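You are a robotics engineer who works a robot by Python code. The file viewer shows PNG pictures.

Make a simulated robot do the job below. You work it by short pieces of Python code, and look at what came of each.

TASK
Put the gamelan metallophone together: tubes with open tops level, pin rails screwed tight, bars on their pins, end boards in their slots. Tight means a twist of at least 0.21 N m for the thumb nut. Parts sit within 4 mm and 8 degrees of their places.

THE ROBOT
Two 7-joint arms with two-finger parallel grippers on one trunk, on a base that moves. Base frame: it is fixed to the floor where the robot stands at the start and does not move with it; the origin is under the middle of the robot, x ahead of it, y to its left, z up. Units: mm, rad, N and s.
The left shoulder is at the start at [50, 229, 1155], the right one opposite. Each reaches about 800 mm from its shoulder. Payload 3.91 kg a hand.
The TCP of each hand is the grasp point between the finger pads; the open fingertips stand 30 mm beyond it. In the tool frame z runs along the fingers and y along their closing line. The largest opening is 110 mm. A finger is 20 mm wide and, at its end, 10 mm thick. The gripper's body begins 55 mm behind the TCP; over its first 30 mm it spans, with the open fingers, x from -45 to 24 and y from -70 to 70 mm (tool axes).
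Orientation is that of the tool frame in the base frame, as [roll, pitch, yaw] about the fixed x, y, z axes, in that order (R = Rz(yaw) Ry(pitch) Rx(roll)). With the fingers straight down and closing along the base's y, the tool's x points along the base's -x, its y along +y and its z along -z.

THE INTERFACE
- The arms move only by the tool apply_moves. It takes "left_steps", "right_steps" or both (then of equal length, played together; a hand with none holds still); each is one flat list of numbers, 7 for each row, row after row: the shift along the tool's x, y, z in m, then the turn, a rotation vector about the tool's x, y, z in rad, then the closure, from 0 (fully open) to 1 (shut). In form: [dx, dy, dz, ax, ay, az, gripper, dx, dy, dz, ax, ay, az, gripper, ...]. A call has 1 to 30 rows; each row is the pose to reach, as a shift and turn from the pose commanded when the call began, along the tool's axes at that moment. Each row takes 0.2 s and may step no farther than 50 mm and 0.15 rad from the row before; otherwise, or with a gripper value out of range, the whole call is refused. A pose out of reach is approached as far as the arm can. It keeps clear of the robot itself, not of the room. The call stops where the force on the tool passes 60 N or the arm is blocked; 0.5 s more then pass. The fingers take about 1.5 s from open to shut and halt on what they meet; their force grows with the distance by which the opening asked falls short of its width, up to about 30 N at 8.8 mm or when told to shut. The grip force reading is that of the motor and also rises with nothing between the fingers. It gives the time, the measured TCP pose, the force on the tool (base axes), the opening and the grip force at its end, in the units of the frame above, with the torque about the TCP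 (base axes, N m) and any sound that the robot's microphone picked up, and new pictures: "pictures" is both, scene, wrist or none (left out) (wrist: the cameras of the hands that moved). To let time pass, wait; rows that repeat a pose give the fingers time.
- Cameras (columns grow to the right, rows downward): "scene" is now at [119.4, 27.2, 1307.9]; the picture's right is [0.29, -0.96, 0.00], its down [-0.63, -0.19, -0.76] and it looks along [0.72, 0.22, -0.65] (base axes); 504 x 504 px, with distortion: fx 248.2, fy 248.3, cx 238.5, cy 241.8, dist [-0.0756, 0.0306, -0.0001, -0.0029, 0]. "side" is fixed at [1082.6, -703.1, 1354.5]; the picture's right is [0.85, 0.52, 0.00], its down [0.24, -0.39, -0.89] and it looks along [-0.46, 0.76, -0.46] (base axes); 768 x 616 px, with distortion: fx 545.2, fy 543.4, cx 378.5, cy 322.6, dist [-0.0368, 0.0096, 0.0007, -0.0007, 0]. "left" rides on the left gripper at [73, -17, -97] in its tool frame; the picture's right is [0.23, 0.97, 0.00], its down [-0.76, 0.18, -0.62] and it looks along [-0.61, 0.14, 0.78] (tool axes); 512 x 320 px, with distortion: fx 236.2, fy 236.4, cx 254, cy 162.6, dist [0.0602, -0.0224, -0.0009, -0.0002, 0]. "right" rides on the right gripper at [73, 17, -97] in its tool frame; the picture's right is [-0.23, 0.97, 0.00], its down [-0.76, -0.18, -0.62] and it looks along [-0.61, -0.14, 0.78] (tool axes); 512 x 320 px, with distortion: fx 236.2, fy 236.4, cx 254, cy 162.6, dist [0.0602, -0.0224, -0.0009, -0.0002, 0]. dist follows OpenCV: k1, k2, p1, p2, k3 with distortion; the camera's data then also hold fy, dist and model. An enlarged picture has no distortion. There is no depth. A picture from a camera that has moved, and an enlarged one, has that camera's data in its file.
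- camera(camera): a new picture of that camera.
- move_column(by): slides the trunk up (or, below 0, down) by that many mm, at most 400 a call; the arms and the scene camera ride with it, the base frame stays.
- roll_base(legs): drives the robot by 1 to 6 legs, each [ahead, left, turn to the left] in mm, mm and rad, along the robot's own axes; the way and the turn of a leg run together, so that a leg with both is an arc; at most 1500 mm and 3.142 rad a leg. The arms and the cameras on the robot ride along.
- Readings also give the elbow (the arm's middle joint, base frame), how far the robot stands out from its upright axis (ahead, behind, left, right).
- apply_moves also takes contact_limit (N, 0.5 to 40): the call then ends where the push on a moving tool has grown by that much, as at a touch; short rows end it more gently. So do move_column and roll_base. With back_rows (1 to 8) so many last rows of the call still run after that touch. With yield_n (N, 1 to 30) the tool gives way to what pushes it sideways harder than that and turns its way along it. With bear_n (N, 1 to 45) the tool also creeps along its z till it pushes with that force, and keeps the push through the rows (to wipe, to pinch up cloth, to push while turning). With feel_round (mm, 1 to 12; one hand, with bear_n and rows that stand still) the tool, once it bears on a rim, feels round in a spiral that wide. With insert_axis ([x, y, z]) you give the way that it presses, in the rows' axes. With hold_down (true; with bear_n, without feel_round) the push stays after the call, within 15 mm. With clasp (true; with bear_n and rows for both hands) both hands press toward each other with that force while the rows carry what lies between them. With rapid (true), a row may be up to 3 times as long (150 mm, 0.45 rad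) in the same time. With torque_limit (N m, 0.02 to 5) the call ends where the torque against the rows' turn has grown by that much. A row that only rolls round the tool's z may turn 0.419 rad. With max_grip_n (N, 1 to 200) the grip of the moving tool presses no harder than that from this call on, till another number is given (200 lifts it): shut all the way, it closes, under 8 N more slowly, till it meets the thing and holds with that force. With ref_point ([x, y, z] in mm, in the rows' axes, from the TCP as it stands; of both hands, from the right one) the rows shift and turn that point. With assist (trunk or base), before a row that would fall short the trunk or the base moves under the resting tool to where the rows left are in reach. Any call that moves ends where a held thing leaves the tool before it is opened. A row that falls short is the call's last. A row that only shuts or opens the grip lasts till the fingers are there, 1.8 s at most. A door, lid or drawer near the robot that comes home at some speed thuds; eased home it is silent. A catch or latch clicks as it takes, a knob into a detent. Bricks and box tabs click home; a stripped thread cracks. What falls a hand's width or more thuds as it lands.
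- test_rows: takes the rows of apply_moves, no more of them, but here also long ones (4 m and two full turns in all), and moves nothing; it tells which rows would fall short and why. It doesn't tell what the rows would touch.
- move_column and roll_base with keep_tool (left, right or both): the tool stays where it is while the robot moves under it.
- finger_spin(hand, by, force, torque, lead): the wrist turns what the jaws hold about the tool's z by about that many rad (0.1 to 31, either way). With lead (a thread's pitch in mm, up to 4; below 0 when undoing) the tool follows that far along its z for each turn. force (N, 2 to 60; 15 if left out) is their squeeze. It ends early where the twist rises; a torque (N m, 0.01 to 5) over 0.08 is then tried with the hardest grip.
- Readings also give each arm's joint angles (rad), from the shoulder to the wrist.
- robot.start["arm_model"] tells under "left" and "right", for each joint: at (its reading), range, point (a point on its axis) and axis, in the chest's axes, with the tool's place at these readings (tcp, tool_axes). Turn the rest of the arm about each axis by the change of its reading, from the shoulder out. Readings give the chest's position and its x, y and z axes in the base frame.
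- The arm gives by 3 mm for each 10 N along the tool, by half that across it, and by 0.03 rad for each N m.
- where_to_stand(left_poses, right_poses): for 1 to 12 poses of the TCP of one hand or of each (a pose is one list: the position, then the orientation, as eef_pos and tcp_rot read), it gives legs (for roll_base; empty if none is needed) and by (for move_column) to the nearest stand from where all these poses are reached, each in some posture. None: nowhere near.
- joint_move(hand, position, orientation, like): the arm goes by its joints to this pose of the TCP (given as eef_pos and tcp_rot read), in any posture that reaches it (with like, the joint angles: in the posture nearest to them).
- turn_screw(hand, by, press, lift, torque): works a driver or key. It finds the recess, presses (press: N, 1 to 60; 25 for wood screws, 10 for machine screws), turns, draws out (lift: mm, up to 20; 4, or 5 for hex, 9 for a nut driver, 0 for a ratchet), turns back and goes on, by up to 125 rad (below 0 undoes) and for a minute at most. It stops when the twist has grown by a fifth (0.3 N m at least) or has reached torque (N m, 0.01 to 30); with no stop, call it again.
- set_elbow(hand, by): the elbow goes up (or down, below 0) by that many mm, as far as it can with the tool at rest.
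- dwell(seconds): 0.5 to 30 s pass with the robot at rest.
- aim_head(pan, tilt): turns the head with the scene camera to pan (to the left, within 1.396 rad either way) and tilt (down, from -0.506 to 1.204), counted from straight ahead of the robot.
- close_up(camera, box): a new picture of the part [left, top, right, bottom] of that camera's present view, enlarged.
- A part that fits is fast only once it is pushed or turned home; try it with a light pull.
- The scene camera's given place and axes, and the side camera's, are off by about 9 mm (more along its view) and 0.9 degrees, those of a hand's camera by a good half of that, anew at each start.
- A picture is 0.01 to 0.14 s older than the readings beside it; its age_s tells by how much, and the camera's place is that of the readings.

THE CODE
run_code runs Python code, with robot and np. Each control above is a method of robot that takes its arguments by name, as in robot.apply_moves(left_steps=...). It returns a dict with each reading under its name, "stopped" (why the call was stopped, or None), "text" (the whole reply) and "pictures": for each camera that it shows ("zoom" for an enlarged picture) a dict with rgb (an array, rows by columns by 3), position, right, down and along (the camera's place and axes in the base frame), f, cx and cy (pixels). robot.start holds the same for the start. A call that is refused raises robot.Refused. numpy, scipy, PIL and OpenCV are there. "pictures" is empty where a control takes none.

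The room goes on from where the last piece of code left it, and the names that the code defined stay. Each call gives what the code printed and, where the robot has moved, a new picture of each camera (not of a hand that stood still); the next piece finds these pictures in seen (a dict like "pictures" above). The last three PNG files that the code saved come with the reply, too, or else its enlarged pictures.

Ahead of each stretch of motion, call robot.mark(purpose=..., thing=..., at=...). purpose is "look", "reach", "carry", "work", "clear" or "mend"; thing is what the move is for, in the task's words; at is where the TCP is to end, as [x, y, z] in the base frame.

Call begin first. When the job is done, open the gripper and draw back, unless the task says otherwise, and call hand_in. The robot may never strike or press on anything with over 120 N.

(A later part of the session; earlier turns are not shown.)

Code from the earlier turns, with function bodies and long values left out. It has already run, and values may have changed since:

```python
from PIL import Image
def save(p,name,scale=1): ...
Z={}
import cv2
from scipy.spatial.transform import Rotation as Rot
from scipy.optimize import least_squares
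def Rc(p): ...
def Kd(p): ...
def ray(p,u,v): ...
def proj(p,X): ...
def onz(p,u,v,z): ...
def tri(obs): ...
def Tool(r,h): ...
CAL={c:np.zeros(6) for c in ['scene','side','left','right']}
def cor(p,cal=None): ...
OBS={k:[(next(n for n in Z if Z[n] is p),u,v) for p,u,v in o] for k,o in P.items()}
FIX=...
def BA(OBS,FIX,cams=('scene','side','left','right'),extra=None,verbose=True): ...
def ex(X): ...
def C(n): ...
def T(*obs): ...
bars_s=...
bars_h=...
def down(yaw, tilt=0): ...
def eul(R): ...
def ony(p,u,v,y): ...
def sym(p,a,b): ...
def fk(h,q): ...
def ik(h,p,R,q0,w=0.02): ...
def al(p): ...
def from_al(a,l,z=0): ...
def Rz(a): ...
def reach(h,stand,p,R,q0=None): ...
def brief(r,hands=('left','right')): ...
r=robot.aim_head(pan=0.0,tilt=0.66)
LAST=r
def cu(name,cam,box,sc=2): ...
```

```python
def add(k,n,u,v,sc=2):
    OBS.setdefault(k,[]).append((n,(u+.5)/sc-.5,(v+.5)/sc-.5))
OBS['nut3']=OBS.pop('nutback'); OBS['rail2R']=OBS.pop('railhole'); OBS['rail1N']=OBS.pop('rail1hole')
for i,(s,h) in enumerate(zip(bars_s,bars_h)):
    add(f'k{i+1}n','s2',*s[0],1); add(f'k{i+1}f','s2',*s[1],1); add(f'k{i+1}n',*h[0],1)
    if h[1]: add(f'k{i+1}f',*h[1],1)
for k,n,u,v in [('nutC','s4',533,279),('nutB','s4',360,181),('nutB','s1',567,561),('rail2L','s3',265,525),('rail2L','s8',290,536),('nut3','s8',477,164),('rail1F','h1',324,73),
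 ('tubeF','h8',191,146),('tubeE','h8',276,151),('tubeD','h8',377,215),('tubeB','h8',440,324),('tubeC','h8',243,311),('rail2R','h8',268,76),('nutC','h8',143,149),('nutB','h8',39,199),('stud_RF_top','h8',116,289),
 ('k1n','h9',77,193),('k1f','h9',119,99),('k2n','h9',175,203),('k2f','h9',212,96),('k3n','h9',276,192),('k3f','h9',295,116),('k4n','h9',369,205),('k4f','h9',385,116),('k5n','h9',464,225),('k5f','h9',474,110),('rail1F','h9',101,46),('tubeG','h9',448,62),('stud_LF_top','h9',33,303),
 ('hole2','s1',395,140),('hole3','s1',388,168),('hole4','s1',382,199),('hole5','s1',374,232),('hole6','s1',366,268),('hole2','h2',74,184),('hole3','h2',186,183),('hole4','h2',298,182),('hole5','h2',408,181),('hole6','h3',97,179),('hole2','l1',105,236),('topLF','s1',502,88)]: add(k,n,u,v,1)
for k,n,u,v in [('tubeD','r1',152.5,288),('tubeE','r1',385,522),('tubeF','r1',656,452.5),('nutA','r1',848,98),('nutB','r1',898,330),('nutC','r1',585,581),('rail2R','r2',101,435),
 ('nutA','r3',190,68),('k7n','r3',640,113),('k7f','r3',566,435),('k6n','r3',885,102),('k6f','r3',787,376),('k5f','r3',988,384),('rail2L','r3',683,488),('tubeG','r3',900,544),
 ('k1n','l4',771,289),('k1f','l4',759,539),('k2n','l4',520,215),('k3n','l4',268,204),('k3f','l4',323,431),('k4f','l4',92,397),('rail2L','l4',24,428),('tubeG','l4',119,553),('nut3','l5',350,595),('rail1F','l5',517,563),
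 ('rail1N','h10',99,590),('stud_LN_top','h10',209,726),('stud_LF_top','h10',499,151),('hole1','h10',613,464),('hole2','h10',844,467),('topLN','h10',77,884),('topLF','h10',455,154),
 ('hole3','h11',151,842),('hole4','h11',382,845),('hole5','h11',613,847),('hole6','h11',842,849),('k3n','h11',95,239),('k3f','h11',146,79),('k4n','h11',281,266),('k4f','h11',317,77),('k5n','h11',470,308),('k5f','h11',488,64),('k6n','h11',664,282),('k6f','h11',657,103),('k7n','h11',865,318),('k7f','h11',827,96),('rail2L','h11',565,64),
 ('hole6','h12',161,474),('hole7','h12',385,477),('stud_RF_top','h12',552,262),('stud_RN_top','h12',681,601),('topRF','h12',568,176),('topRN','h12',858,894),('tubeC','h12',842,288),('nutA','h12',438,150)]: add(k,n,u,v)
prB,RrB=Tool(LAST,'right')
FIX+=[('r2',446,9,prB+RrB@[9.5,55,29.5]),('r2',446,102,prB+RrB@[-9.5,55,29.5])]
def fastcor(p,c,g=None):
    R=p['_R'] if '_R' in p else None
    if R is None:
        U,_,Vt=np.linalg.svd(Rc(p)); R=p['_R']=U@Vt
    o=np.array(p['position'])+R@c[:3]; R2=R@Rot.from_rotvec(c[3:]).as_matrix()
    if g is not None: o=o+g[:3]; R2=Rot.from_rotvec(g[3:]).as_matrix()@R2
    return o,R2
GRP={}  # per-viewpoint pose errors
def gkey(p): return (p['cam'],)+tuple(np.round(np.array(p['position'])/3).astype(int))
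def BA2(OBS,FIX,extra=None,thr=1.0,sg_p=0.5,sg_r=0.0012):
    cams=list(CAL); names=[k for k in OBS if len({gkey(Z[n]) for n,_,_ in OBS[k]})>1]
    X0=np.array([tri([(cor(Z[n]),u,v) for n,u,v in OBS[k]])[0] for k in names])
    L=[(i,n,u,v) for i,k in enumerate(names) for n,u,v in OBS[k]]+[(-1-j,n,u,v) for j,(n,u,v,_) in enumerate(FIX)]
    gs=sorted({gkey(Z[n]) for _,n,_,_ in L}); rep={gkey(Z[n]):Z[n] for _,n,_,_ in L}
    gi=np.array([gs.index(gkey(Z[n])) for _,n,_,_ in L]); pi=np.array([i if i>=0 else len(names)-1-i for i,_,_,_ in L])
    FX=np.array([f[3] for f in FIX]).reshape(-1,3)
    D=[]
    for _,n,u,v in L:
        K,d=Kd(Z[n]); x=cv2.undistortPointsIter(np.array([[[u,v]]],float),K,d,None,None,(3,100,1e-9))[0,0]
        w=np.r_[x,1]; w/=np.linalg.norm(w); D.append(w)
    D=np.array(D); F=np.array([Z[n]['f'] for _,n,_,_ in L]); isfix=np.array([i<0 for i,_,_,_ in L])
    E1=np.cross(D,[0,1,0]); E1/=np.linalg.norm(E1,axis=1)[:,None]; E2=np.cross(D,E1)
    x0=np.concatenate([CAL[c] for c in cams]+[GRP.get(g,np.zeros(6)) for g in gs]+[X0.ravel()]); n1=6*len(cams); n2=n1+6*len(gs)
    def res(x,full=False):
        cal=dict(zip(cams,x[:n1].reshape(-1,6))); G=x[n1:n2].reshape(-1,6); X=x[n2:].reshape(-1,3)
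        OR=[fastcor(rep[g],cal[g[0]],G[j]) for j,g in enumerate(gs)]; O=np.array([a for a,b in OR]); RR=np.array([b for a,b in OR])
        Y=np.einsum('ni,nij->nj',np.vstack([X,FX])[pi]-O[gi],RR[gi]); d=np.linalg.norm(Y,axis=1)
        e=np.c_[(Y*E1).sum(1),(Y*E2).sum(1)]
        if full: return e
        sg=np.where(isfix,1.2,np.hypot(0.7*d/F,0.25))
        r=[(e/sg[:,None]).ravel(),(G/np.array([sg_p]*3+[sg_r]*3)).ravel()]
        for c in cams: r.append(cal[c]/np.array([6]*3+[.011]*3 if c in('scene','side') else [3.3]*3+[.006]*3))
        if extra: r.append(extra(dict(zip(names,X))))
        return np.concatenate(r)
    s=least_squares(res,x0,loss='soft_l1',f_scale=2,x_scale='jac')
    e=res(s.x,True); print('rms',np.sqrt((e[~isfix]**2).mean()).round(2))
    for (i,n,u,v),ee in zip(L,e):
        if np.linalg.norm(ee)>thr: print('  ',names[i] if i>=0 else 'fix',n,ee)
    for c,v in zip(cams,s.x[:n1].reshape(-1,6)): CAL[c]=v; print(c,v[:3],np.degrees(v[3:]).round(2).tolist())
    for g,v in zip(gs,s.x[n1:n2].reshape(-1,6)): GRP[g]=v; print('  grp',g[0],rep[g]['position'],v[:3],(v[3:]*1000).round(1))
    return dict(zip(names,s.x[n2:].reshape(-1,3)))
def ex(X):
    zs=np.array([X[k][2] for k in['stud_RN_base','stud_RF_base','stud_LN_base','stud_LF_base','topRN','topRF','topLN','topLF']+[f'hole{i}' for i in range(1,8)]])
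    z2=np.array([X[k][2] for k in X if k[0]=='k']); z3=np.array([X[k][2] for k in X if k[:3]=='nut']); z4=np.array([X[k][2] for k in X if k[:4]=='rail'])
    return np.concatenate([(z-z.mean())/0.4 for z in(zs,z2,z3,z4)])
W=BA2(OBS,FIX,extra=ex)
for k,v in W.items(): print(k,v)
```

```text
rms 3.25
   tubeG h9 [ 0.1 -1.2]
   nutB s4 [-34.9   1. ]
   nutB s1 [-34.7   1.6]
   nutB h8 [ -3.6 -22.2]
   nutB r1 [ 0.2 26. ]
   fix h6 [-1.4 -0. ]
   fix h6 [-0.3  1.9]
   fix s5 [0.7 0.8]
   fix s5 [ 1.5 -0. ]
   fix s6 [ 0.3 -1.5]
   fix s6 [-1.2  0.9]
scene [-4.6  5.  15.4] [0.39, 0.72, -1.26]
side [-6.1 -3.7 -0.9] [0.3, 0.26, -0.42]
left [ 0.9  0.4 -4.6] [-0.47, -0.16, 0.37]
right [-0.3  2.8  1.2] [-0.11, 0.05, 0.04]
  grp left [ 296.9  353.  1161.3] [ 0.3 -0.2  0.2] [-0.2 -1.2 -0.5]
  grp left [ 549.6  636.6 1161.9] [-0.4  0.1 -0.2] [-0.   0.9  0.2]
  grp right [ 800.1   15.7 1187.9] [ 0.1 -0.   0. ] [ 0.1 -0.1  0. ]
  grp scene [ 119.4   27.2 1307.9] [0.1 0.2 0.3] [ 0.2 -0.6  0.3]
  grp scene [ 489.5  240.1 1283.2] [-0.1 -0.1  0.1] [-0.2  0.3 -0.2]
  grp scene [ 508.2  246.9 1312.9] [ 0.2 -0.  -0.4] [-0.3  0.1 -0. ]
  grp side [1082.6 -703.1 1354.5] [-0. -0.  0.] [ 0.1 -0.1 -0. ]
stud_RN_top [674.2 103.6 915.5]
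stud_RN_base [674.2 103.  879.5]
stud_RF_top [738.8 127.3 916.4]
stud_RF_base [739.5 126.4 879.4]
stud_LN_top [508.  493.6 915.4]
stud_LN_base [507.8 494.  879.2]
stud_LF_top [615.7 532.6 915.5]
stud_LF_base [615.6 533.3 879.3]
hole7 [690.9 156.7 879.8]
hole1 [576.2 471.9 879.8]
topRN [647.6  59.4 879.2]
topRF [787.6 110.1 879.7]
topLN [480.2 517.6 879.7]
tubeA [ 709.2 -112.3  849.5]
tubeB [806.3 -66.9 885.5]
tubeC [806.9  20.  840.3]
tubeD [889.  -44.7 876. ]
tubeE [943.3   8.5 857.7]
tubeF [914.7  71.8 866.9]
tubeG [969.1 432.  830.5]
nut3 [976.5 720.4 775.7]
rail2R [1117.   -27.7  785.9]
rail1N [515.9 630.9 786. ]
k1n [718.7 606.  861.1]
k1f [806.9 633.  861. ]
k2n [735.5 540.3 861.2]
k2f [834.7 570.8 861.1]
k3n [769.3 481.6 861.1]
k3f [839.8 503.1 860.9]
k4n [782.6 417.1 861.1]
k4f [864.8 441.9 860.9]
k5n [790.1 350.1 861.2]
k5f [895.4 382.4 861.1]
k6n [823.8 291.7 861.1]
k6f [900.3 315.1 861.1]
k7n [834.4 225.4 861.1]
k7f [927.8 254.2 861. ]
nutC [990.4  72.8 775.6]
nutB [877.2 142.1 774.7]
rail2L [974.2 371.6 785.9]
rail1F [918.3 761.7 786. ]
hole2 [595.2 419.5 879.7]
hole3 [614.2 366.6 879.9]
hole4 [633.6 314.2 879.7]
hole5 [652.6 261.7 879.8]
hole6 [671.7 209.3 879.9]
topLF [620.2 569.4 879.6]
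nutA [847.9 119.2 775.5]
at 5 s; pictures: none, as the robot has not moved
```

```python
mv=[o for o in OBS['nutB'] if o[0] in('s4','s1')]; OBS['nutB']=[o for o in OBS['nutB'] if o not in mv]; OBS['nutA']+=mv
W=BA2(OBS,FIX,extra=ex)
H=np.array([W[f'hole{i}'] for i in range(1,8)]); FO=H.mean(0); FU=(H[0]-H[6]); FU[2]=0; print('pitch',np.linalg.norm(FU)/6); FU/=np.linalg.norm(FU); FW=np.array([FU[1],-FU[0],0]); fh=np.arctan2(FW[1],FW[0]); print(FO,fh)
def tof(p): d=np.array(p)-FO; return np.array([d@FW,d@FU,p[2]])
def frf(w,u,z): p=FO+w*FW+u*FU; p[2]=z; return p
for k in W:
    if k[:3] in('stu','top','hol','tub','nut'): print(k,W[k],tof(W[k]))
def z2(n,u,v,z,sc=2): return onz(C(n),(u+.5)/sc-.5,(v+.5)/sc-.5,z)
print('hole dia',np.linalg.norm(z2('h11',300,850,879.8)-z2('h11',464,840,879.8)),np.linalg.norm(z2('h11',385,751,879.8)-z2('h11',380,940,879.8)))
print('tube od',np.linalg.norm(z2('r1',581,455,867)-z2('r1',732,450,867)),'id',np.linalg.norm(z2('r1',597,455,867)-z2('r1',716,450,867)))
print('nut',np.linalg.norm(z2('r1',796,100,775.5)-z2('r1',901,95,775.5)),np.linalg.norm(z2('r1',853,38,775.5)-z2('r1',843,156,775.5)),'hole',np.linalg.norm(z2('r1',834,98,775.5)-z2('r1',862,98,775.5)))
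print('table',T(('h5',279,102),('s4',696,483)),T(('h3',415,433),('s1',200,557)),T(('h3',431,358),('s1',201,478)),tof(T(('h3',431,358),('s1',201,478))))
def onw(n,u,v,w,sc=1):
    o,d=ray(C(n),(u+.5)/sc-.5,(v+.5)/sc-.5); return o+d*(w-(o-FO)@FW)/(d@FW)
print('base plate top front',tof(onw('h2',250,424,-74.5)),tof(onw('h2',250,446,-74.5)))
zb=tof(onw('h2',250,424,-74.5))[2]
s=tof(z2('h2',257,366,zb,1)); print('step foot',s)
for nm,uv in dict(s2=(100,355),s3=(200,340),s4=(305,325),s5=(410,311)).items(): print(nm,tof(onw('h2',*uv,s[0])))
for nm,(n,u,v) in dict(s1=('h10',810,468),s2=('h10',885,458),s3=('h11',160,822),s4=('h11',385,812),s5=('h11',605,802),s6=('h11',820,792)).items(): print(nm,tof(onw(n,u,v,-s[0],2)))
```

```text
rms 0.26
   tubeG h9 [ 0.  -1.3]
   fix h6 [-1.4 -0.1]
   fix h6 [-0.3  1.8]
   fix s5 [0.8 0.6]
   fix s5 [ 1.6 -0.2]
   fix s6 [ 0.2 -1.3]
   fix s6 [-1.4  1.2]
scene [-4.8  5.4 15.5] [0.47, 0.73, -1.26]
side [-6.3 -3.7 -1.4] [0.3, 0.28, -0.46]
left [ 0.9  0.3 -4.6] [-0.55, -0.17, 0.36]
right [-0.2  2.5  1.2] [-0.22, 0.07, 0.07]
  grp left [ 296.9  353.  1161.3] [ 0.3 -0.2  0.2] [-0.1 -1.  -0.4]
  grp left [ 549.6  636.6 1161.9] [-0.4  0.1 -0.1] [-0.   0.7  0.2]
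  grp right [ 800.1   15.7 1187.9] [0.1 0.  0. ] [ 0.1 -0.1 -0. ]
  grp scene [ 119.4   27.2 1307.9] [0.1 0.2 0.1] [ 0.3 -0.3  0.2]
  grp scene [ 489.5  240.1 1283.2] [-0.1 -0.1  0.1] [-0.2 -0.1 -0.1]
  grp scene [ 508.2  246.9 1312.9] [ 0.  -0.1 -0.2] [-0.4  0.1  0. ]
  grp side [1082.6 -703.1 1354.5] [-0. -0.  0.] [ 0.1 -0.1 -0. ]
pitch 55.892544702168415
[633.7 314.4 880. ] 0.3489212487382247
stud_RN_top [674.4 103.8 915.6] [ -33.8 -211.8  915.6]
stud_RN_base [674.4 103.1 879.7] [ -34.  -212.4  879.7]
stud_RF_top [739.  127.5 916.5] [  35.  -211.6  916.5]
stud_RF_base [739.7 126.5 879.6] [  35.4 -212.8  879.6]
stud_LN_top [508.2 493.7 915.6] [-56.7 211.4 915.6]
stud_LN_base [508.1 494.1 879.4] [-56.6 211.8 879.4]
stud_LF_top [615.9 532.6 915.7] [ 57.8 211.2 915.7]
stud_LF_base [615.9 533.4 879.6] [ 58.1 211.9 879.6]
hole7 [691.1 156.9 880. ] [   0.1 -167.7  880. ]
hole1 [576.5 472.  880. ] [  0.1 167.7 880. ]
topRN [647.8  59.5 879.3] [ -73.9 -244.3  879.3]
topRF [787.9 110.3 879.9] [  75.1 -244.5  879.9]
topLN [480.4 517.6 879.8] [-74.6 243.4 879.8]
tubeA [ 709.4 -112.2  849.5] [ -74.7 -426.8  849.5]
tubeB [806.6 -66.8 885.6] [  32.2 -417.3  885.6]
tubeC [807.3  20.1 840.5] [  62.5 -335.9  840.5]
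tubeD [889.3 -44.4 876.1] [ 117.5 -424.6  876.1]
tubeE [943.7   8.8 857.9] [ 186.8 -393.2  857.9]
tubeF [915.1  72.  867.2] [ 181.6 -324.   867.2]
tubeG [969.5 432.2 831. ] [355.9  -4.1 831. ]
nut3 [976.9 720.3 776.6] [461.3 264.2 776.6]
nutC [990.8  73.  776.6] [ 253.  -348.9  776.6]
nutB [903.2 150.5 776.5] [ 197.2 -246.1  776.5]
hole2 [595.5 419.6 879.9] [  0.  111.9 879.9]
hole3 [614.4 366.7 880.1] [ -0.2  55.8 880.1]
hole4 [633.8 314.3 879.9] [  0.1  -0.1 879.9]
hole5 [652.8 261.8 880. ] [ -0.1 -55.9 880. ]
hole6 [671.9 209.4 880.1] [   0.  -111.7  880.1]
topLF [620.4 569.5 879.9] [ 74.7 244.3 879.9]
nutA [848.2 119.5 776.8] [ 134.9 -256.5  776.8]
hole dia 39.57697927694201 39.28701751822651
tube od 35.97964925418027 id 28.34341483558769
nut 27.478744133351363 26.962998336088983 hole 7.374791240751165
table [1114.7  -46.   761.4] [660.3  26.4 765. ] [660.   26.7 819.4] [ -73.6 -279.4  819.4]
base plate top front [-74.5  26.5 781. ] [-74.5  28.4 764.7]
step foot [-31.4  27.7 781. ]
s2 [-31.4 108.8 790.9]
s3 [-31.4  55.2 800.5]
s4 [-31.4  -0.5 810. ]
s5 [-31.4 -55.6 818.6]
s1 [ 31.4 152.9 778.9]
s2 [ 31.4 128.6 787.8]
s3 [ 31.4  68.4 796.2]
s4 [ 31.4   2.5 805.8]
s5 [ 31.4 -60.4 815.2]
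s6 [  31.4 -120.6  824.4]
at 5 s; pictures: none, as the robot has not moved
```

```python
from scipy.spatial.transform import Slerp
GRIP={'left':0.0,'right':0.0}
def g_of(mm): return float(np.clip(1-mm/110.,0,1))
def pose(h): return Tool(LAST,h)
def dense(h,keys,start=None):
    p0,R0=start or pose(h); Ps=[p0]; Rs=[R0]; Gs=[GRIP[h]]; Bs=[0]
    for k in keys:
        Ps.append(np.array(k['p'],float) if k.get('p') is not None else Ps[-1]); Rs.append(k['R'] if k.get('R') is not None else Rs[-1]); Gs.append(k['g'] if k.get('g') is not None else Gs[-1]); Bs.append(k.get('b',30))
    n=len(keys); Ps=np.array(Ps); sl=Slerp(np.arange(n+1),Rot.from_matrix(np.array(Rs)))
    Ls=np.maximum(np.linalg.norm(np.diff(Ps,axis=0),axis=1),1e-6)
    tt=np.linspace(0,n,200*n+1); PP=np.array([np.interp(tt,np.arange(n+1),Ps[:,j]) for j in range(3)]).T
    for i in range(1,n):
        a=min(Bs[i]/Ls[i-1],0.5); b=min(Bs[i]/Ls[i],0.5)
        if a<1e-3 or b<1e-3: continue
        A=Ps[i]+(Ps[i-1]-Ps[i])*a; B=Ps[i]+(Ps[i+1]-Ps[i])*b; m=(tt>=i-a)&(tt<=i+b)
        s=np.interp(tt[m],[i-a,i,i+b],[0,.5,1])[:,None]; PP[m]=(1-s)**2*A+2*s*(1-s)*Ps[i]+s**2*B
    RR=sl(tt); GG=np.interp(tt,np.arange(n+1),Gs)
    ds=np.maximum(np.linalg.norm(np.diff(PP,axis=0),axis=1),330*(RR[1:]*RR[:-1].inv()).magnitude()); ds=np.maximum(ds,1e-9)
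    return np.r_[0,np.cumsum(ds)],tt,PP,sl,GG
def profile(L,v,acc):
    for N in range(1,200):
        w=np.array([min(v,acc*(i+1),acc*0.8*(N-i)) for i in range(N)],float)
        if w.sum()>=L: return np.cumsum(w)/w.sum()
def sample(h,keys,fr,start=None):
    S,tt,PP,sl,GG=dense(h,keys,start); s=fr*S[-1]; t=np.clip(np.interp(s,S,tt),0,tt[-1])
    return [(np.array([np.interp(x,tt,PP[:,j]) for j in range(3)]),sl(x).as_matrix(),float(np.interp(x,tt,GG))) for x in t]
def torows(h,ps):
    p0,R0=pose(h); out=[]
    for p,R,g in ps: out+=list(R0.T@(p-p0)/1000)+list(Rot.from_matrix(R0.T@R).as_rotvec())+[float(np.clip(g,0,1))]
    return [float(x) for x in out]
def plan(v=42,acc=14,**kk):
    L=max(dense(h,k)[0][-1] for h,k in kk.items()); fr=profile(L,v,acc)
    return {h:sample(h,k,fr) for h,k in kk.items()}
def run(pl,quiet=False,**kw):
    global LAST
    r=robot.apply_moves(**{h+'_steps':torows(h,ps) for h,ps in pl.items()},**kw); LAST=r
    for h,ps in pl.items():
        GRIP[h]=ps[-1][2]; p,R=pose(h)
        if not quiet: print(f"[{h} {len(ps)} rows t={r['time_s']}] at {p} err {p-ps[-1][0]} rot err {Rot.from_matrix(R@ps[-1][1].T).as_rotvec()*1000} F {r[h+'_ft_force']} T {r[h+'_torque']} open {r[h+'_opening']} gf {r[h+'_gripper_force']} q {r[h+'_joint angles']} cz {r['chest position']}")
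    if r['stopped']: print('STOPPED:',r['stopped'])
    extra=[l for l in r['text'].split('\n') if not any(l.startswith(k) for k in('time_s','left_','right_','trunk travel','robot x','stands out','chest ','head pan'))]
    if extra: print('  |',extra)
    return r
def test(pl):
    r=robot.test_rows(**{h+'_steps':torows(h,ps) for h,ps in pl.items()}); print(r['text'])
def K(p=None,R=None,g=None,b=30): return dict(p=p,R=R,g=g,b=b)
def up(p,dz): return np.array(p,float)+[0,0,dz]
def atz(p,z): return np.array([p[0],p[1],z],float)
tB=W['tubeB']; RB=down(fh+0.1)
pl=plan(right=[K(up(tB,95),RB,g_of(62)),K(up(tB,55))]); print(len(pl['right'])); test(pl)
RH=down(fh+0.4)
test({'right':[(up(tB,13),RB,0.5),(up(tB,160),RB,.5),(frf(0,0,1060),RH,.5),(atz(W['hole1'],1030),RH,.5),(atz(W['hole1'],915),RH,.5)]})
```

```text
8
every row is in reach
every row is in reach
at 5 s; pictures: scene, side
```

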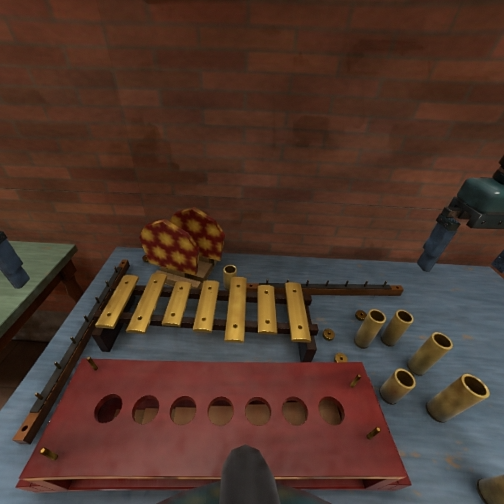

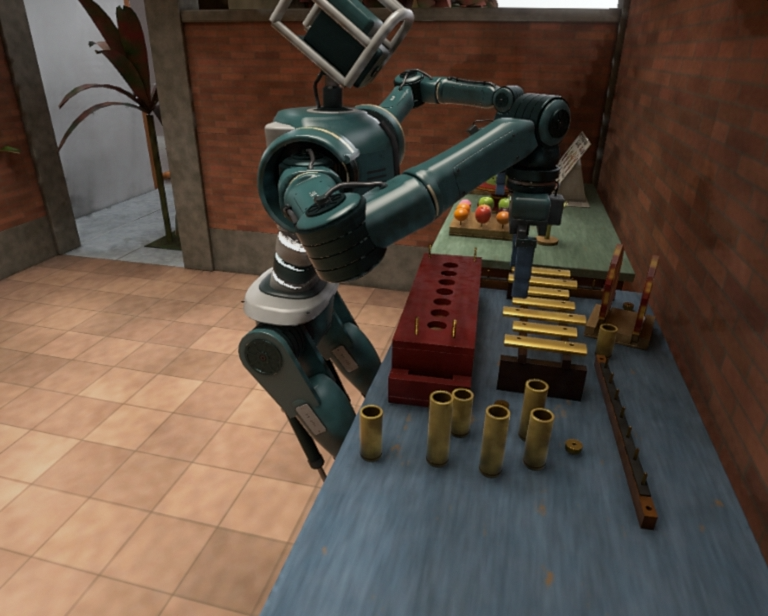

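```python
robot.mark(purpose='reach',thing='longest tube',at=up(tB,13).tolist())
r=run(pl)
def circ(c,rad,n=60,R=np.eye(3)):
    a=np.linspace(0,2*np.pi,n,endpoint=False); return np.array(c)+rad*(np.outer(np.cos(a),R[:,0])+np.outer(np.sin(a),R[:,1]))
def overlay(n,circles=(),points=(),lines=(),sc=2,out=None):
    im=Image.fromarray(np.asarray(Z[n]['rgb']).astype(np.uint8)); im=np.array(im.resize((im.width*sc,im.height*sc),Image.LANCZOS))
    c=C(n)
    for cc,rad in circles:
        for q in proj(c,circ(cc,rad,36)):
            if np.abs(q).max()<5000: cv2.circle(im,tuple(np.round((q+.5)*sc-.5).astype(int)),1,(0,255,0),-1)
    for X in points:
        q=proj(c,X)[0]
        if np.abs(q).max()<5000: cv2.drawMarker(im,tuple(np.round((q+.5)*sc-.5).astype(int)),(0,255,255),cv2.MARKER_CROSS,12,1)
    for A,B in lines:
        for q in proj(c,np.linspace(A,B,25)):
            if np.abs(q).max()<5000: cv2.circle(im,tuple(np.round((q+.5)*sc-.5).astype(int)),1,(255,0,255),-1)
    Image.fromarray(im).save(out or n+'.png')
def shot(name,cam):
    r=robot.camera(camera=cam); z=dict(r['pictures'][cam]); z['cam']=cam; Z[name]=z; return z
shot('rB0','right')
overlay('rB0',circles=[(W['tube'+k],18) for k in 'ABCDEF'])
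```

```text
[right 8 rows t=7.2] at [806.7 -68.3 940.7] err [ 0.1 -1.5  0.1] rot err [ 1.  -0.6  1.7] F [-0.2, -0.6, 0.0] T [0.01, -0.02, -0.04] open 61.6 gf 0.0 q [1.234, 1.681, -1.347, 2.238, -1.611, 1.463, -2.683] cz [391.0, 203.9, 1155.3]
  | ["right joints allow a turn about the tool's z of: [5.585, -0.175]"]
at 7 s; pictures: scene, right, side, rB0.png
```

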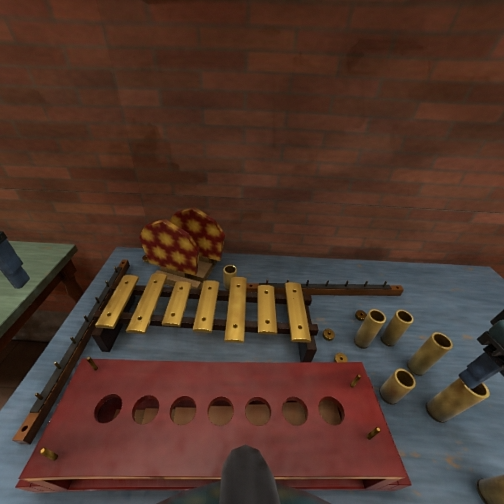

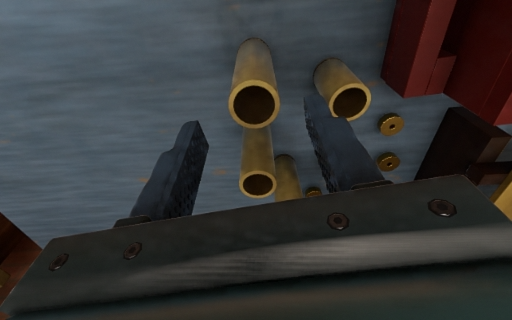

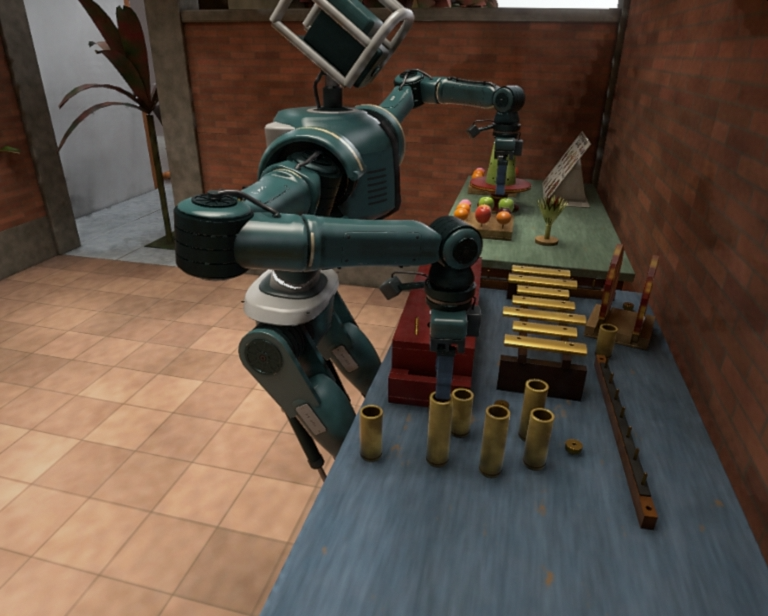

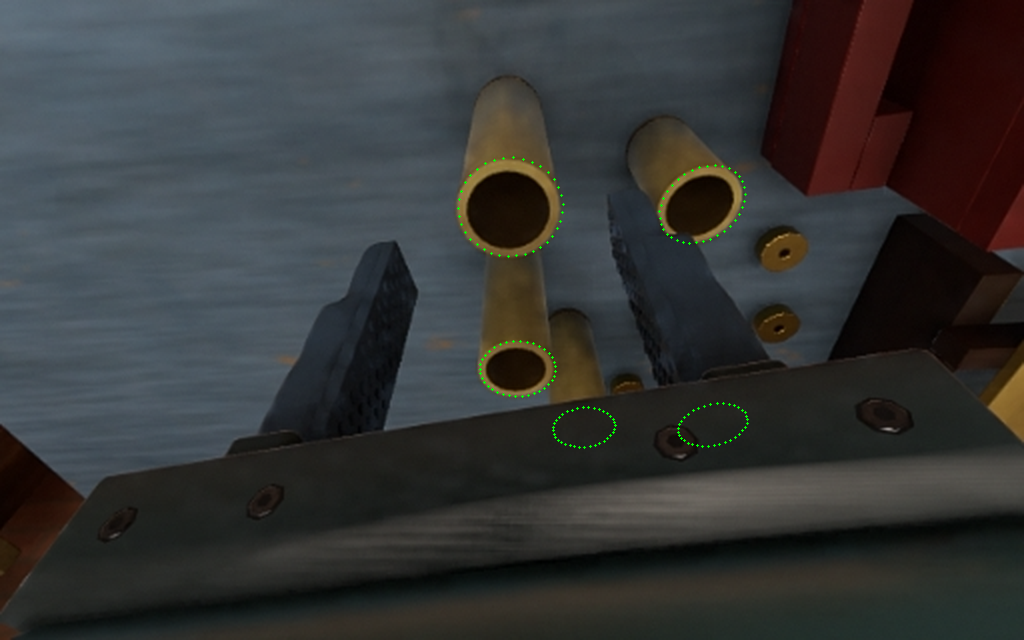

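```python
from scipy.ndimage import map_coordinates, gaussian_filter
def fitcirc(n,c0,rad,pol=1,sr=2.5,ang=None,chan=None,R=np.eye(3),free_r=True,verbose=True):
    c=C(n); im=np.asarray(Z[n]['rgb']).astype(float); im=im@np.array(chan if chan is not None else [.4,.4,.2]); im=gaussian_filter(im,0.7)
    c0=np.array(c0,float); cen=np.zeros(2); rr=rad
    for it in range(3):
        a=np.linspace(0,2*np.pi,72,endpoint=False) if ang is None else np.radians(np.linspace(ang[0],ang[1],60)); s=np.linspace(-sr,sr,41)*(1 if it==0 else .6); pts=[];wt=[]
        for x in a:
            d=np.array([np.cos(x),np.sin(x)]); xy=cen+np.outer(rr+s,d); q=proj(c,c0+xy@R[:,:2].T)
            if q.min()<1 or q[:,0].max()>im.shape[1]-2 or q[:,1].max()>im.shape[0]-2: continue
            v=map_coordinates(im,[q[:,1],q[:,0]],order=1); g=np.gradient(v); g=np.abs(g) if pol==0 else g*pol; j=np.argmax(g)
            if 0<j<40:
                lo,hi=max(j-4,0),min(j+5,41); ww=np.maximum(g[lo:hi]-0.5*g[j],0)
                if ww.sum()>0: pts.append((xy[lo:hi]*ww[:,None]).sum(0)/ww.sum()); wt.append(g[j])
        pts=np.array(pts); wt=np.array(wt); keep=wt>0.25*np.median(wt); pts=pts[keep]
        f=lambda x: np.r_[np.linalg.norm(pts-x[:2],axis=1)-x[2],(x[2]-rad)*(0.3 if free_r else 30)]
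        so=least_squares(f,np.r_[cen,rr],loss='cauchy',f_scale=0.2); cen=so.x[:2]; rr=so.x[2]
    X=c0+R[:,:2]@cen; inl=(np.abs(so.fun[:-1])<0.4).sum()
    if verbose: print(f'  fit {n}: {np.round(X,2).tolist()} d={np.round(cen,2).tolist()} r={rr:.2f} inl={inl}/{len(a)}')
    return X
def addfit(k,n,X): OBS.setdefault(k,[]).append((n,*proj(C(n),X)[0]))
cu('rB1','right',[210,60,410,210])
for k in 'BD':
    X=fitcirc('rB1',W['tube'+k],14.2); addfit('tube'+k,'rB1',X)
X=fitcirc('rB1',W['tubeC'],14.2); addfit('tubeC','rB1',X)
for k in('nutA','nutB'):
    X=fitcirc('rB1',W[k],13.6,pol=-1); addfit(k,'rB1',X)
overlay('rB1',circles=[(W['tube'+k],14.2) for k in 'ABCDEF']+[(W[k],13.6) for k in('nutA','nutB')])
W=BA2(OBS,FIX,extra=ex); print({k:W[k] for k in W if k[:4] in('tube','hole')})
```

```text
fit rB1: [807.54, -67.27, 885.62] d=[0.9, -0.51] r=14.32 inl=72/72
  fit rB1: [889.76, -45.18, 876.14] d=[0.47, -0.75] r=14.30 inl=72/72
  fit rB1: [807.9, 19.33, 840.45] d=[0.65, -0.8] r=14.31 inl=67/72
  fit rB1: [847.49, 117.11, 776.84] d=[-0.72, -2.35] r=12.94 inl=61/72
  fit rB1: [903.85, 149.09, 776.52] d=[0.69, -1.39] r=14.47 inl=22/72
rms 0.26
   tubeG h9 [ 0.  -1.3]
   fix h6 [-1.4 -0.1]
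   fix h6 [-0.3  1.8]
   fix s5 [0.8 0.6]
   fix s5 [ 1.6 -0.2]
   fix s6 [ 0.1 -1.3]
   fix s6 [-1.5  1.2]
scene [-4.7  5.3 15.6] [0.47, 0.72, -1.28]
side [-5.5 -3.8 -2.1] [0.29, 0.25, -0.47]
left [ 0.9  0.2 -4.4] [-0.57, -0.16, 0.33]
right [0.1 2.3 1. ] [-0.32, 0.1, 0.07]
  grp left [ 296.9  353.  1161.3] [ 0.3 -0.2  0.2] [-0.1 -1.1 -0.5]
  grp left [ 549.6  636.6 1161.9] [-0.4  0.1 -0.1] [-0.   0.8  0.2]
  grp right [ 734.6  -83.4 1037.7] [-0.2  0.2  0.1] [ 0.7 -0.   0.1]
  grp right [ 800.1   15.7 1187.9] [ 0.2 -0.2 -0.1] [-0.6 -0.1 -0.1]
  grp scene [ 119.4   27.2 1307.9] [0.1 0.2 0.1] [ 0.3 -0.2  0.1]
  grp scene [ 489.5  240.1 1283.2] [-0.1 -0.1  0.1] [-0.2 -0.1 -0.1]
  grp scene [ 508.2  246.9 1312.9] [ 0.  -0.  -0.2] [-0.3  0.2  0.1]
  grp side [1082.6 -703.1 1354.5] [-0. -0.  0.] [ 0.1 -0.1 -0. ]
{'hole7': array([691.4, 157. , 879.9]), 'hole1': array([576.6, 472.1, 879.9]), 'tubeA': array([ 709.8, -112.2,  849.5]), 'tubeB': array([807.3, -66.6, 885.6]), 'tubeC': array([807.7,  20.3, 840.4]), 'tubeD': array([889.8, -44.3, 876.1]), 'tubeE': array([944.1,   8.9, 857.9]), 'tubeF': array([915.5,  72.2, 867.1]), 'tubeG': array([969.9, 432.5, 830.9]), 'hole2': array([595.6, 419.7, 879.8]), 'hole3': array([614.6, 366.9, 880. ]), 'hole4': array([634. , 314.4, 879.9]), 'hole5': array([653. , 261.9, 879.9]), 'hole6': array([672.2, 209.5, 880. ])}
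at 7 s; pictures: rB1.png
```

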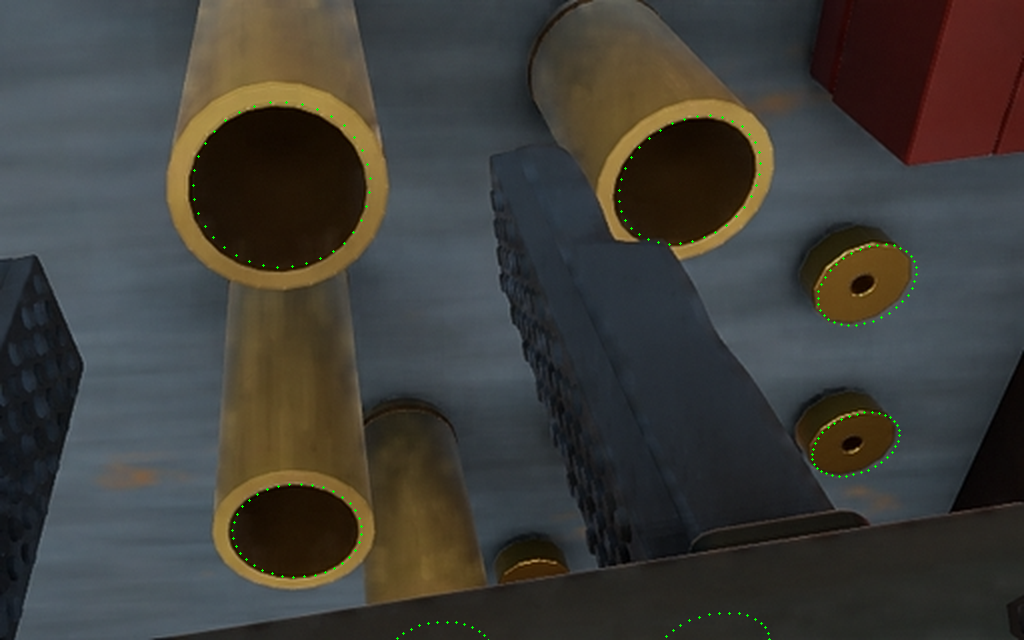

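```python
for k in('nutA','nutB'): OBS[k]=[o for o in OBS[k] if o[0]!='rB1']
add('nutA','rB1',862,285); add('nutB','rB1',852,444)
def grip(h,g,n=1,**kw):
    p,R=pose(h); return run({h:[(p,R,g)]*n},**kw)
tB=W['tubeB']
run(plan(right=[K(up(tB,13),RB)]))
grip('right',g_of(24))
cu('rB2','right',[160,90,350,210]); p,R=pose('right')
X=fitcirc('rB2',atz(p,tB[2]),14.3,ang=None); print('in tool',R.T@(X-p))
overlay('rB2',circles=[(X,14.3)])
```

```text
[right 3 rows t=8.4] at [808.2 -67.2 897.9] err [ 0.9 -0.6 -0.7] rot err [ 1.  -0.6  1.7] F [0.4, 0.5, -0.5] T [0.02, -0.03, -0.02] open 61.6 gf 0.1 q [1.152, 1.655, -1.417, 2.215, -1.703, 1.34, -2.665] cz [391.0, 203.9, 1155.3]
  | ["right joints allow a turn about the tool's z of: [5.585, -0.349]"]
[right 1 rows t=9.1] at [808.2 -67.3 897.8] err [ 0.  -0.1 -0.1] rot err [0. 0. 0.] F [-0.3, 0.6, 0.5] T [-0.01, -0.01, -0.02] open 34.5 gf 29.9 q [1.152, 1.655, -1.417, 2.215, -1.703, 1.34, -2.665] cz [391.0, 203.9, 1155.3]
  | ["right joints allow a turn about the tool's z of: [5.585, -0.349]"]
  fit rB2: [808.38, -66.33, 885.61] d=[0.18, 0.97] r=14.39 inl=72/72
in tool [-0.6  0.8 12.2]
at 9 s; pictures: scene, right, side, rB2.png
```

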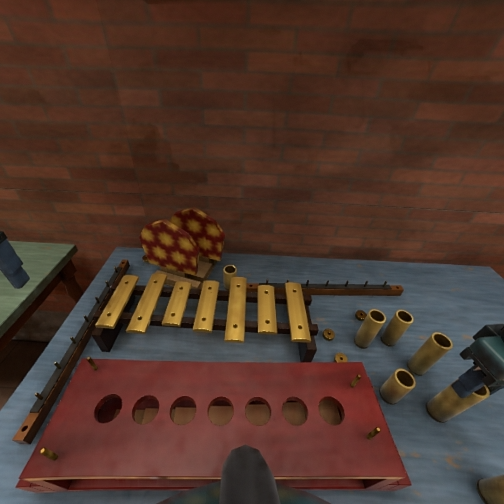

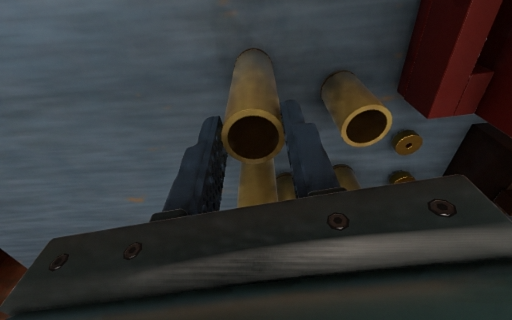

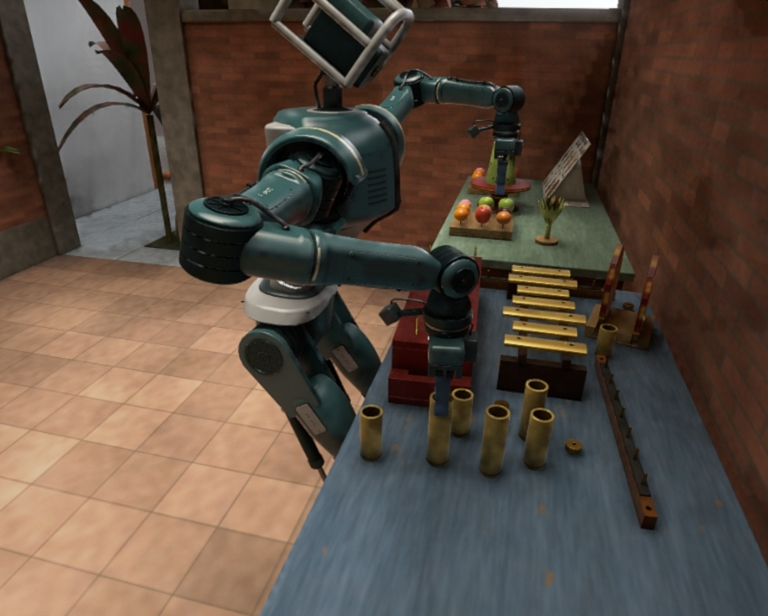

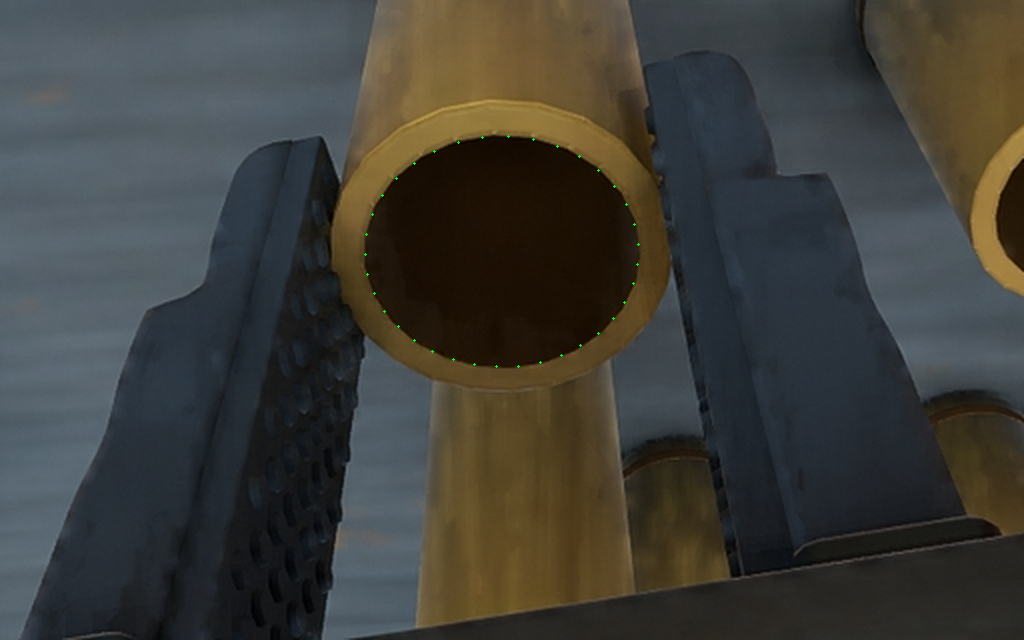

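```python
ZT=764.0
h1=W['hole1']; p,R=pose('right'); Ltool=p[2]-ZT   # TCP above the tube's foot
robot.mark(purpose='carry',thing='longest tube',at=atz(h1,780+Ltool).tolist())
pl=plan(right=[K(atz(p,945+Ltool),RB,b=70),K(atz(h1,945+Ltool),RH,b=45),K(atz(h1,892+Ltool))]); print(len(pl['right']))
run(pl)
p,R=pose('right')
cu('rH1','right',[170,20,340,190]); 
foot=p+R@[0,0,Ltool]
overlay('rH1',circles=[(h1,19.8),(W['hole2'],19.8),(foot,18),(p+R@[-0.6,0,12.2],14.3)])
cu('sH1','scene',[60,340,170,450]); overlay('sH1',circles=[(h1,19.8),(foot,18)])
```

```text
22
[right 22 rows t=14.1] at [ 578.4  474.9 1025.3] err [ 1.8  2.8 -0.5] rot err [ 0.8  8.9 -2.3] F [-0.4, -0.5, -0.1] T [0.0, -0.03, 0.03] open 34.5 gf 30.1 q [1.754, -0.346, -1.513, 1.484, -1.393, 1.576, -1.705] cz [390.5, 203.9, 1156.9]
  | ["right joints allow a turn about the tool's z of: [4.014, -1.222]"]
at 14 s; pictures: scene, right, side, rH1.png, sH1.png
```

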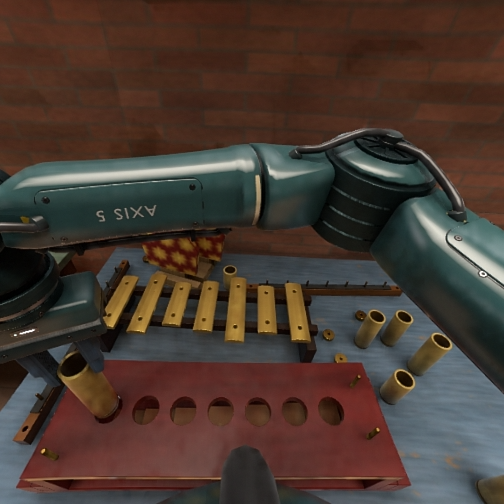

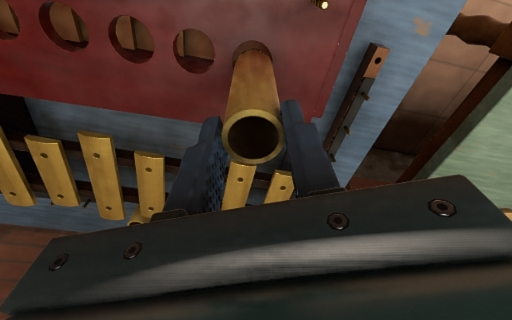

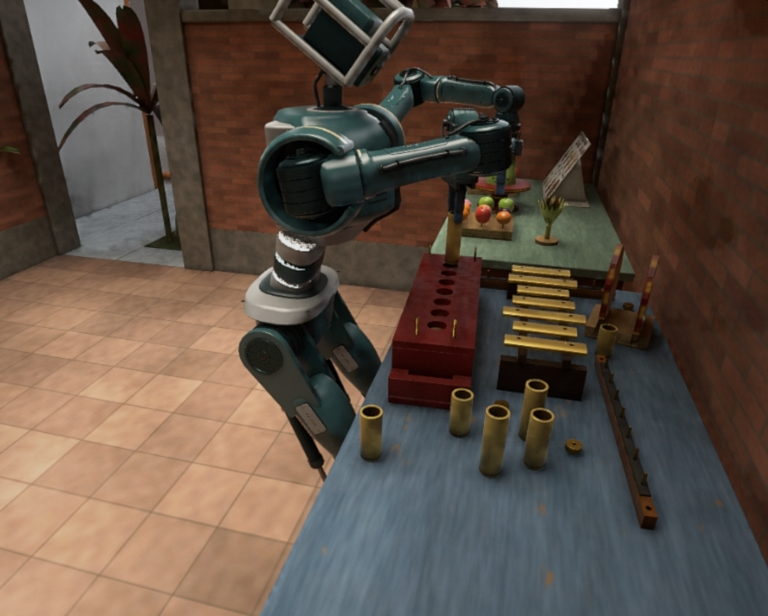

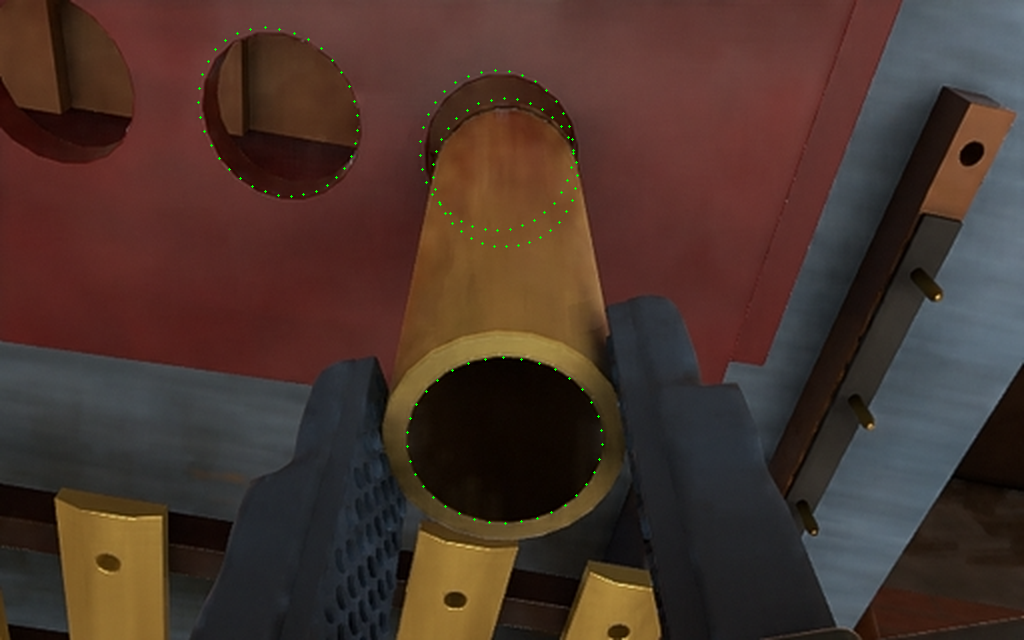

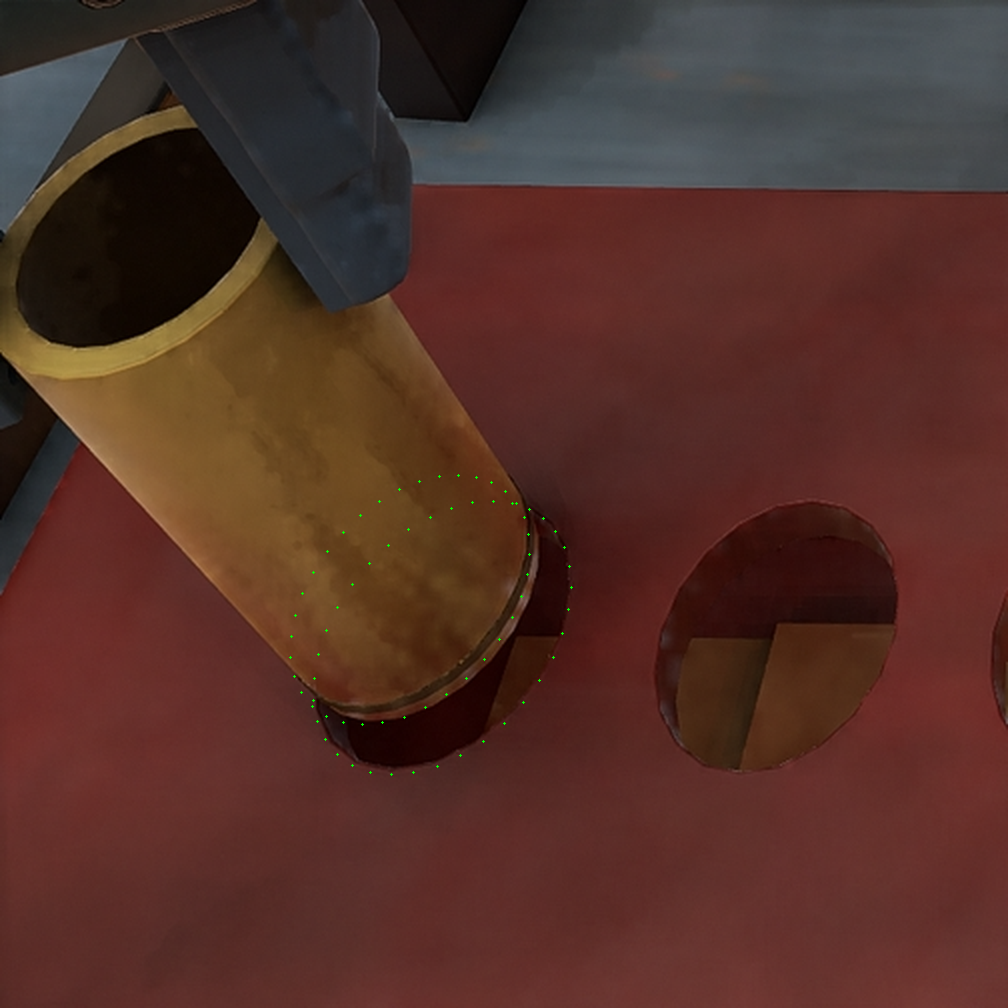

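```python
cu('rH2','right',[0,0,280,175])
for i in (2,3,4):
    X=fitcirc('rH2',W[f'hole{i}'],19.8,pol=0,chan=[1,-1.2,0],sr=2.2); 
    X=fitcirc('rH2',W[f'hole{i}'],19.8,pol=1,chan=[1,0,0],sr=2.2)
yaw=np.degrees(fh+0.4)
Xh=fitcirc('rH1',h1,19.8,pol=1,chan=[1,0,0],ang=(yaw+180-85,yaw+180+85),free_r=False,sr=2.2)
Xf=fitcirc('rH1',foot+R@[-2,0,0],18.3,pol=-1,ang=(yaw+180-65,yaw+180+65),free_r=False,sr=2)
print(R.T@(Xf-p), Xh-Xf)
cu('rH3','right',[215,25,295,85]); overlay('rH3',circles=[(Xh,19.8),(Xf,18.3)])
overlay('rH2',circles=[(W[f'hole{i}'],19.8) for i in range(1,6)],points=[W[k] for k in W if k[0]=='k'])
```

```text
fit rH2: [595.94, 420.81, 879.82] d=[0.34, 1.13] r=19.06 inl=64/72
  fit rH2: [595.96, 420.82, 879.82] d=[0.37, 1.14] r=19.79 inl=69/72
  fit rH2: [615.1, 368.1, 880.01] d=[0.5, 1.24] r=19.18 inl=62/72
  fit rH2: [615.16, 368.12, 880.01] d=[0.56, 1.26] r=19.75 inl=68/72
  fit rH2: [635.08, 314.86, 879.86] d=[1.07, 0.47] r=19.85 inl=50/72
  fit rH2: [634.58, 315.12, 879.86] d=[0.56, 0.73] r=19.59 inl=60/72
  fit rH1: [576.68, 473.46, 879.9] d=[0.09, 1.35] r=19.80 inl=60/60
  fit rH1: [579.39, 476.35, 891.49] d=[0.71, -0.01] r=18.30 inl=58/60
[ -2.5  -0.5 133.8] [ -2.7  -2.9 -11.6]
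at 14 s; pictures: rH3.png, rH2.png
```

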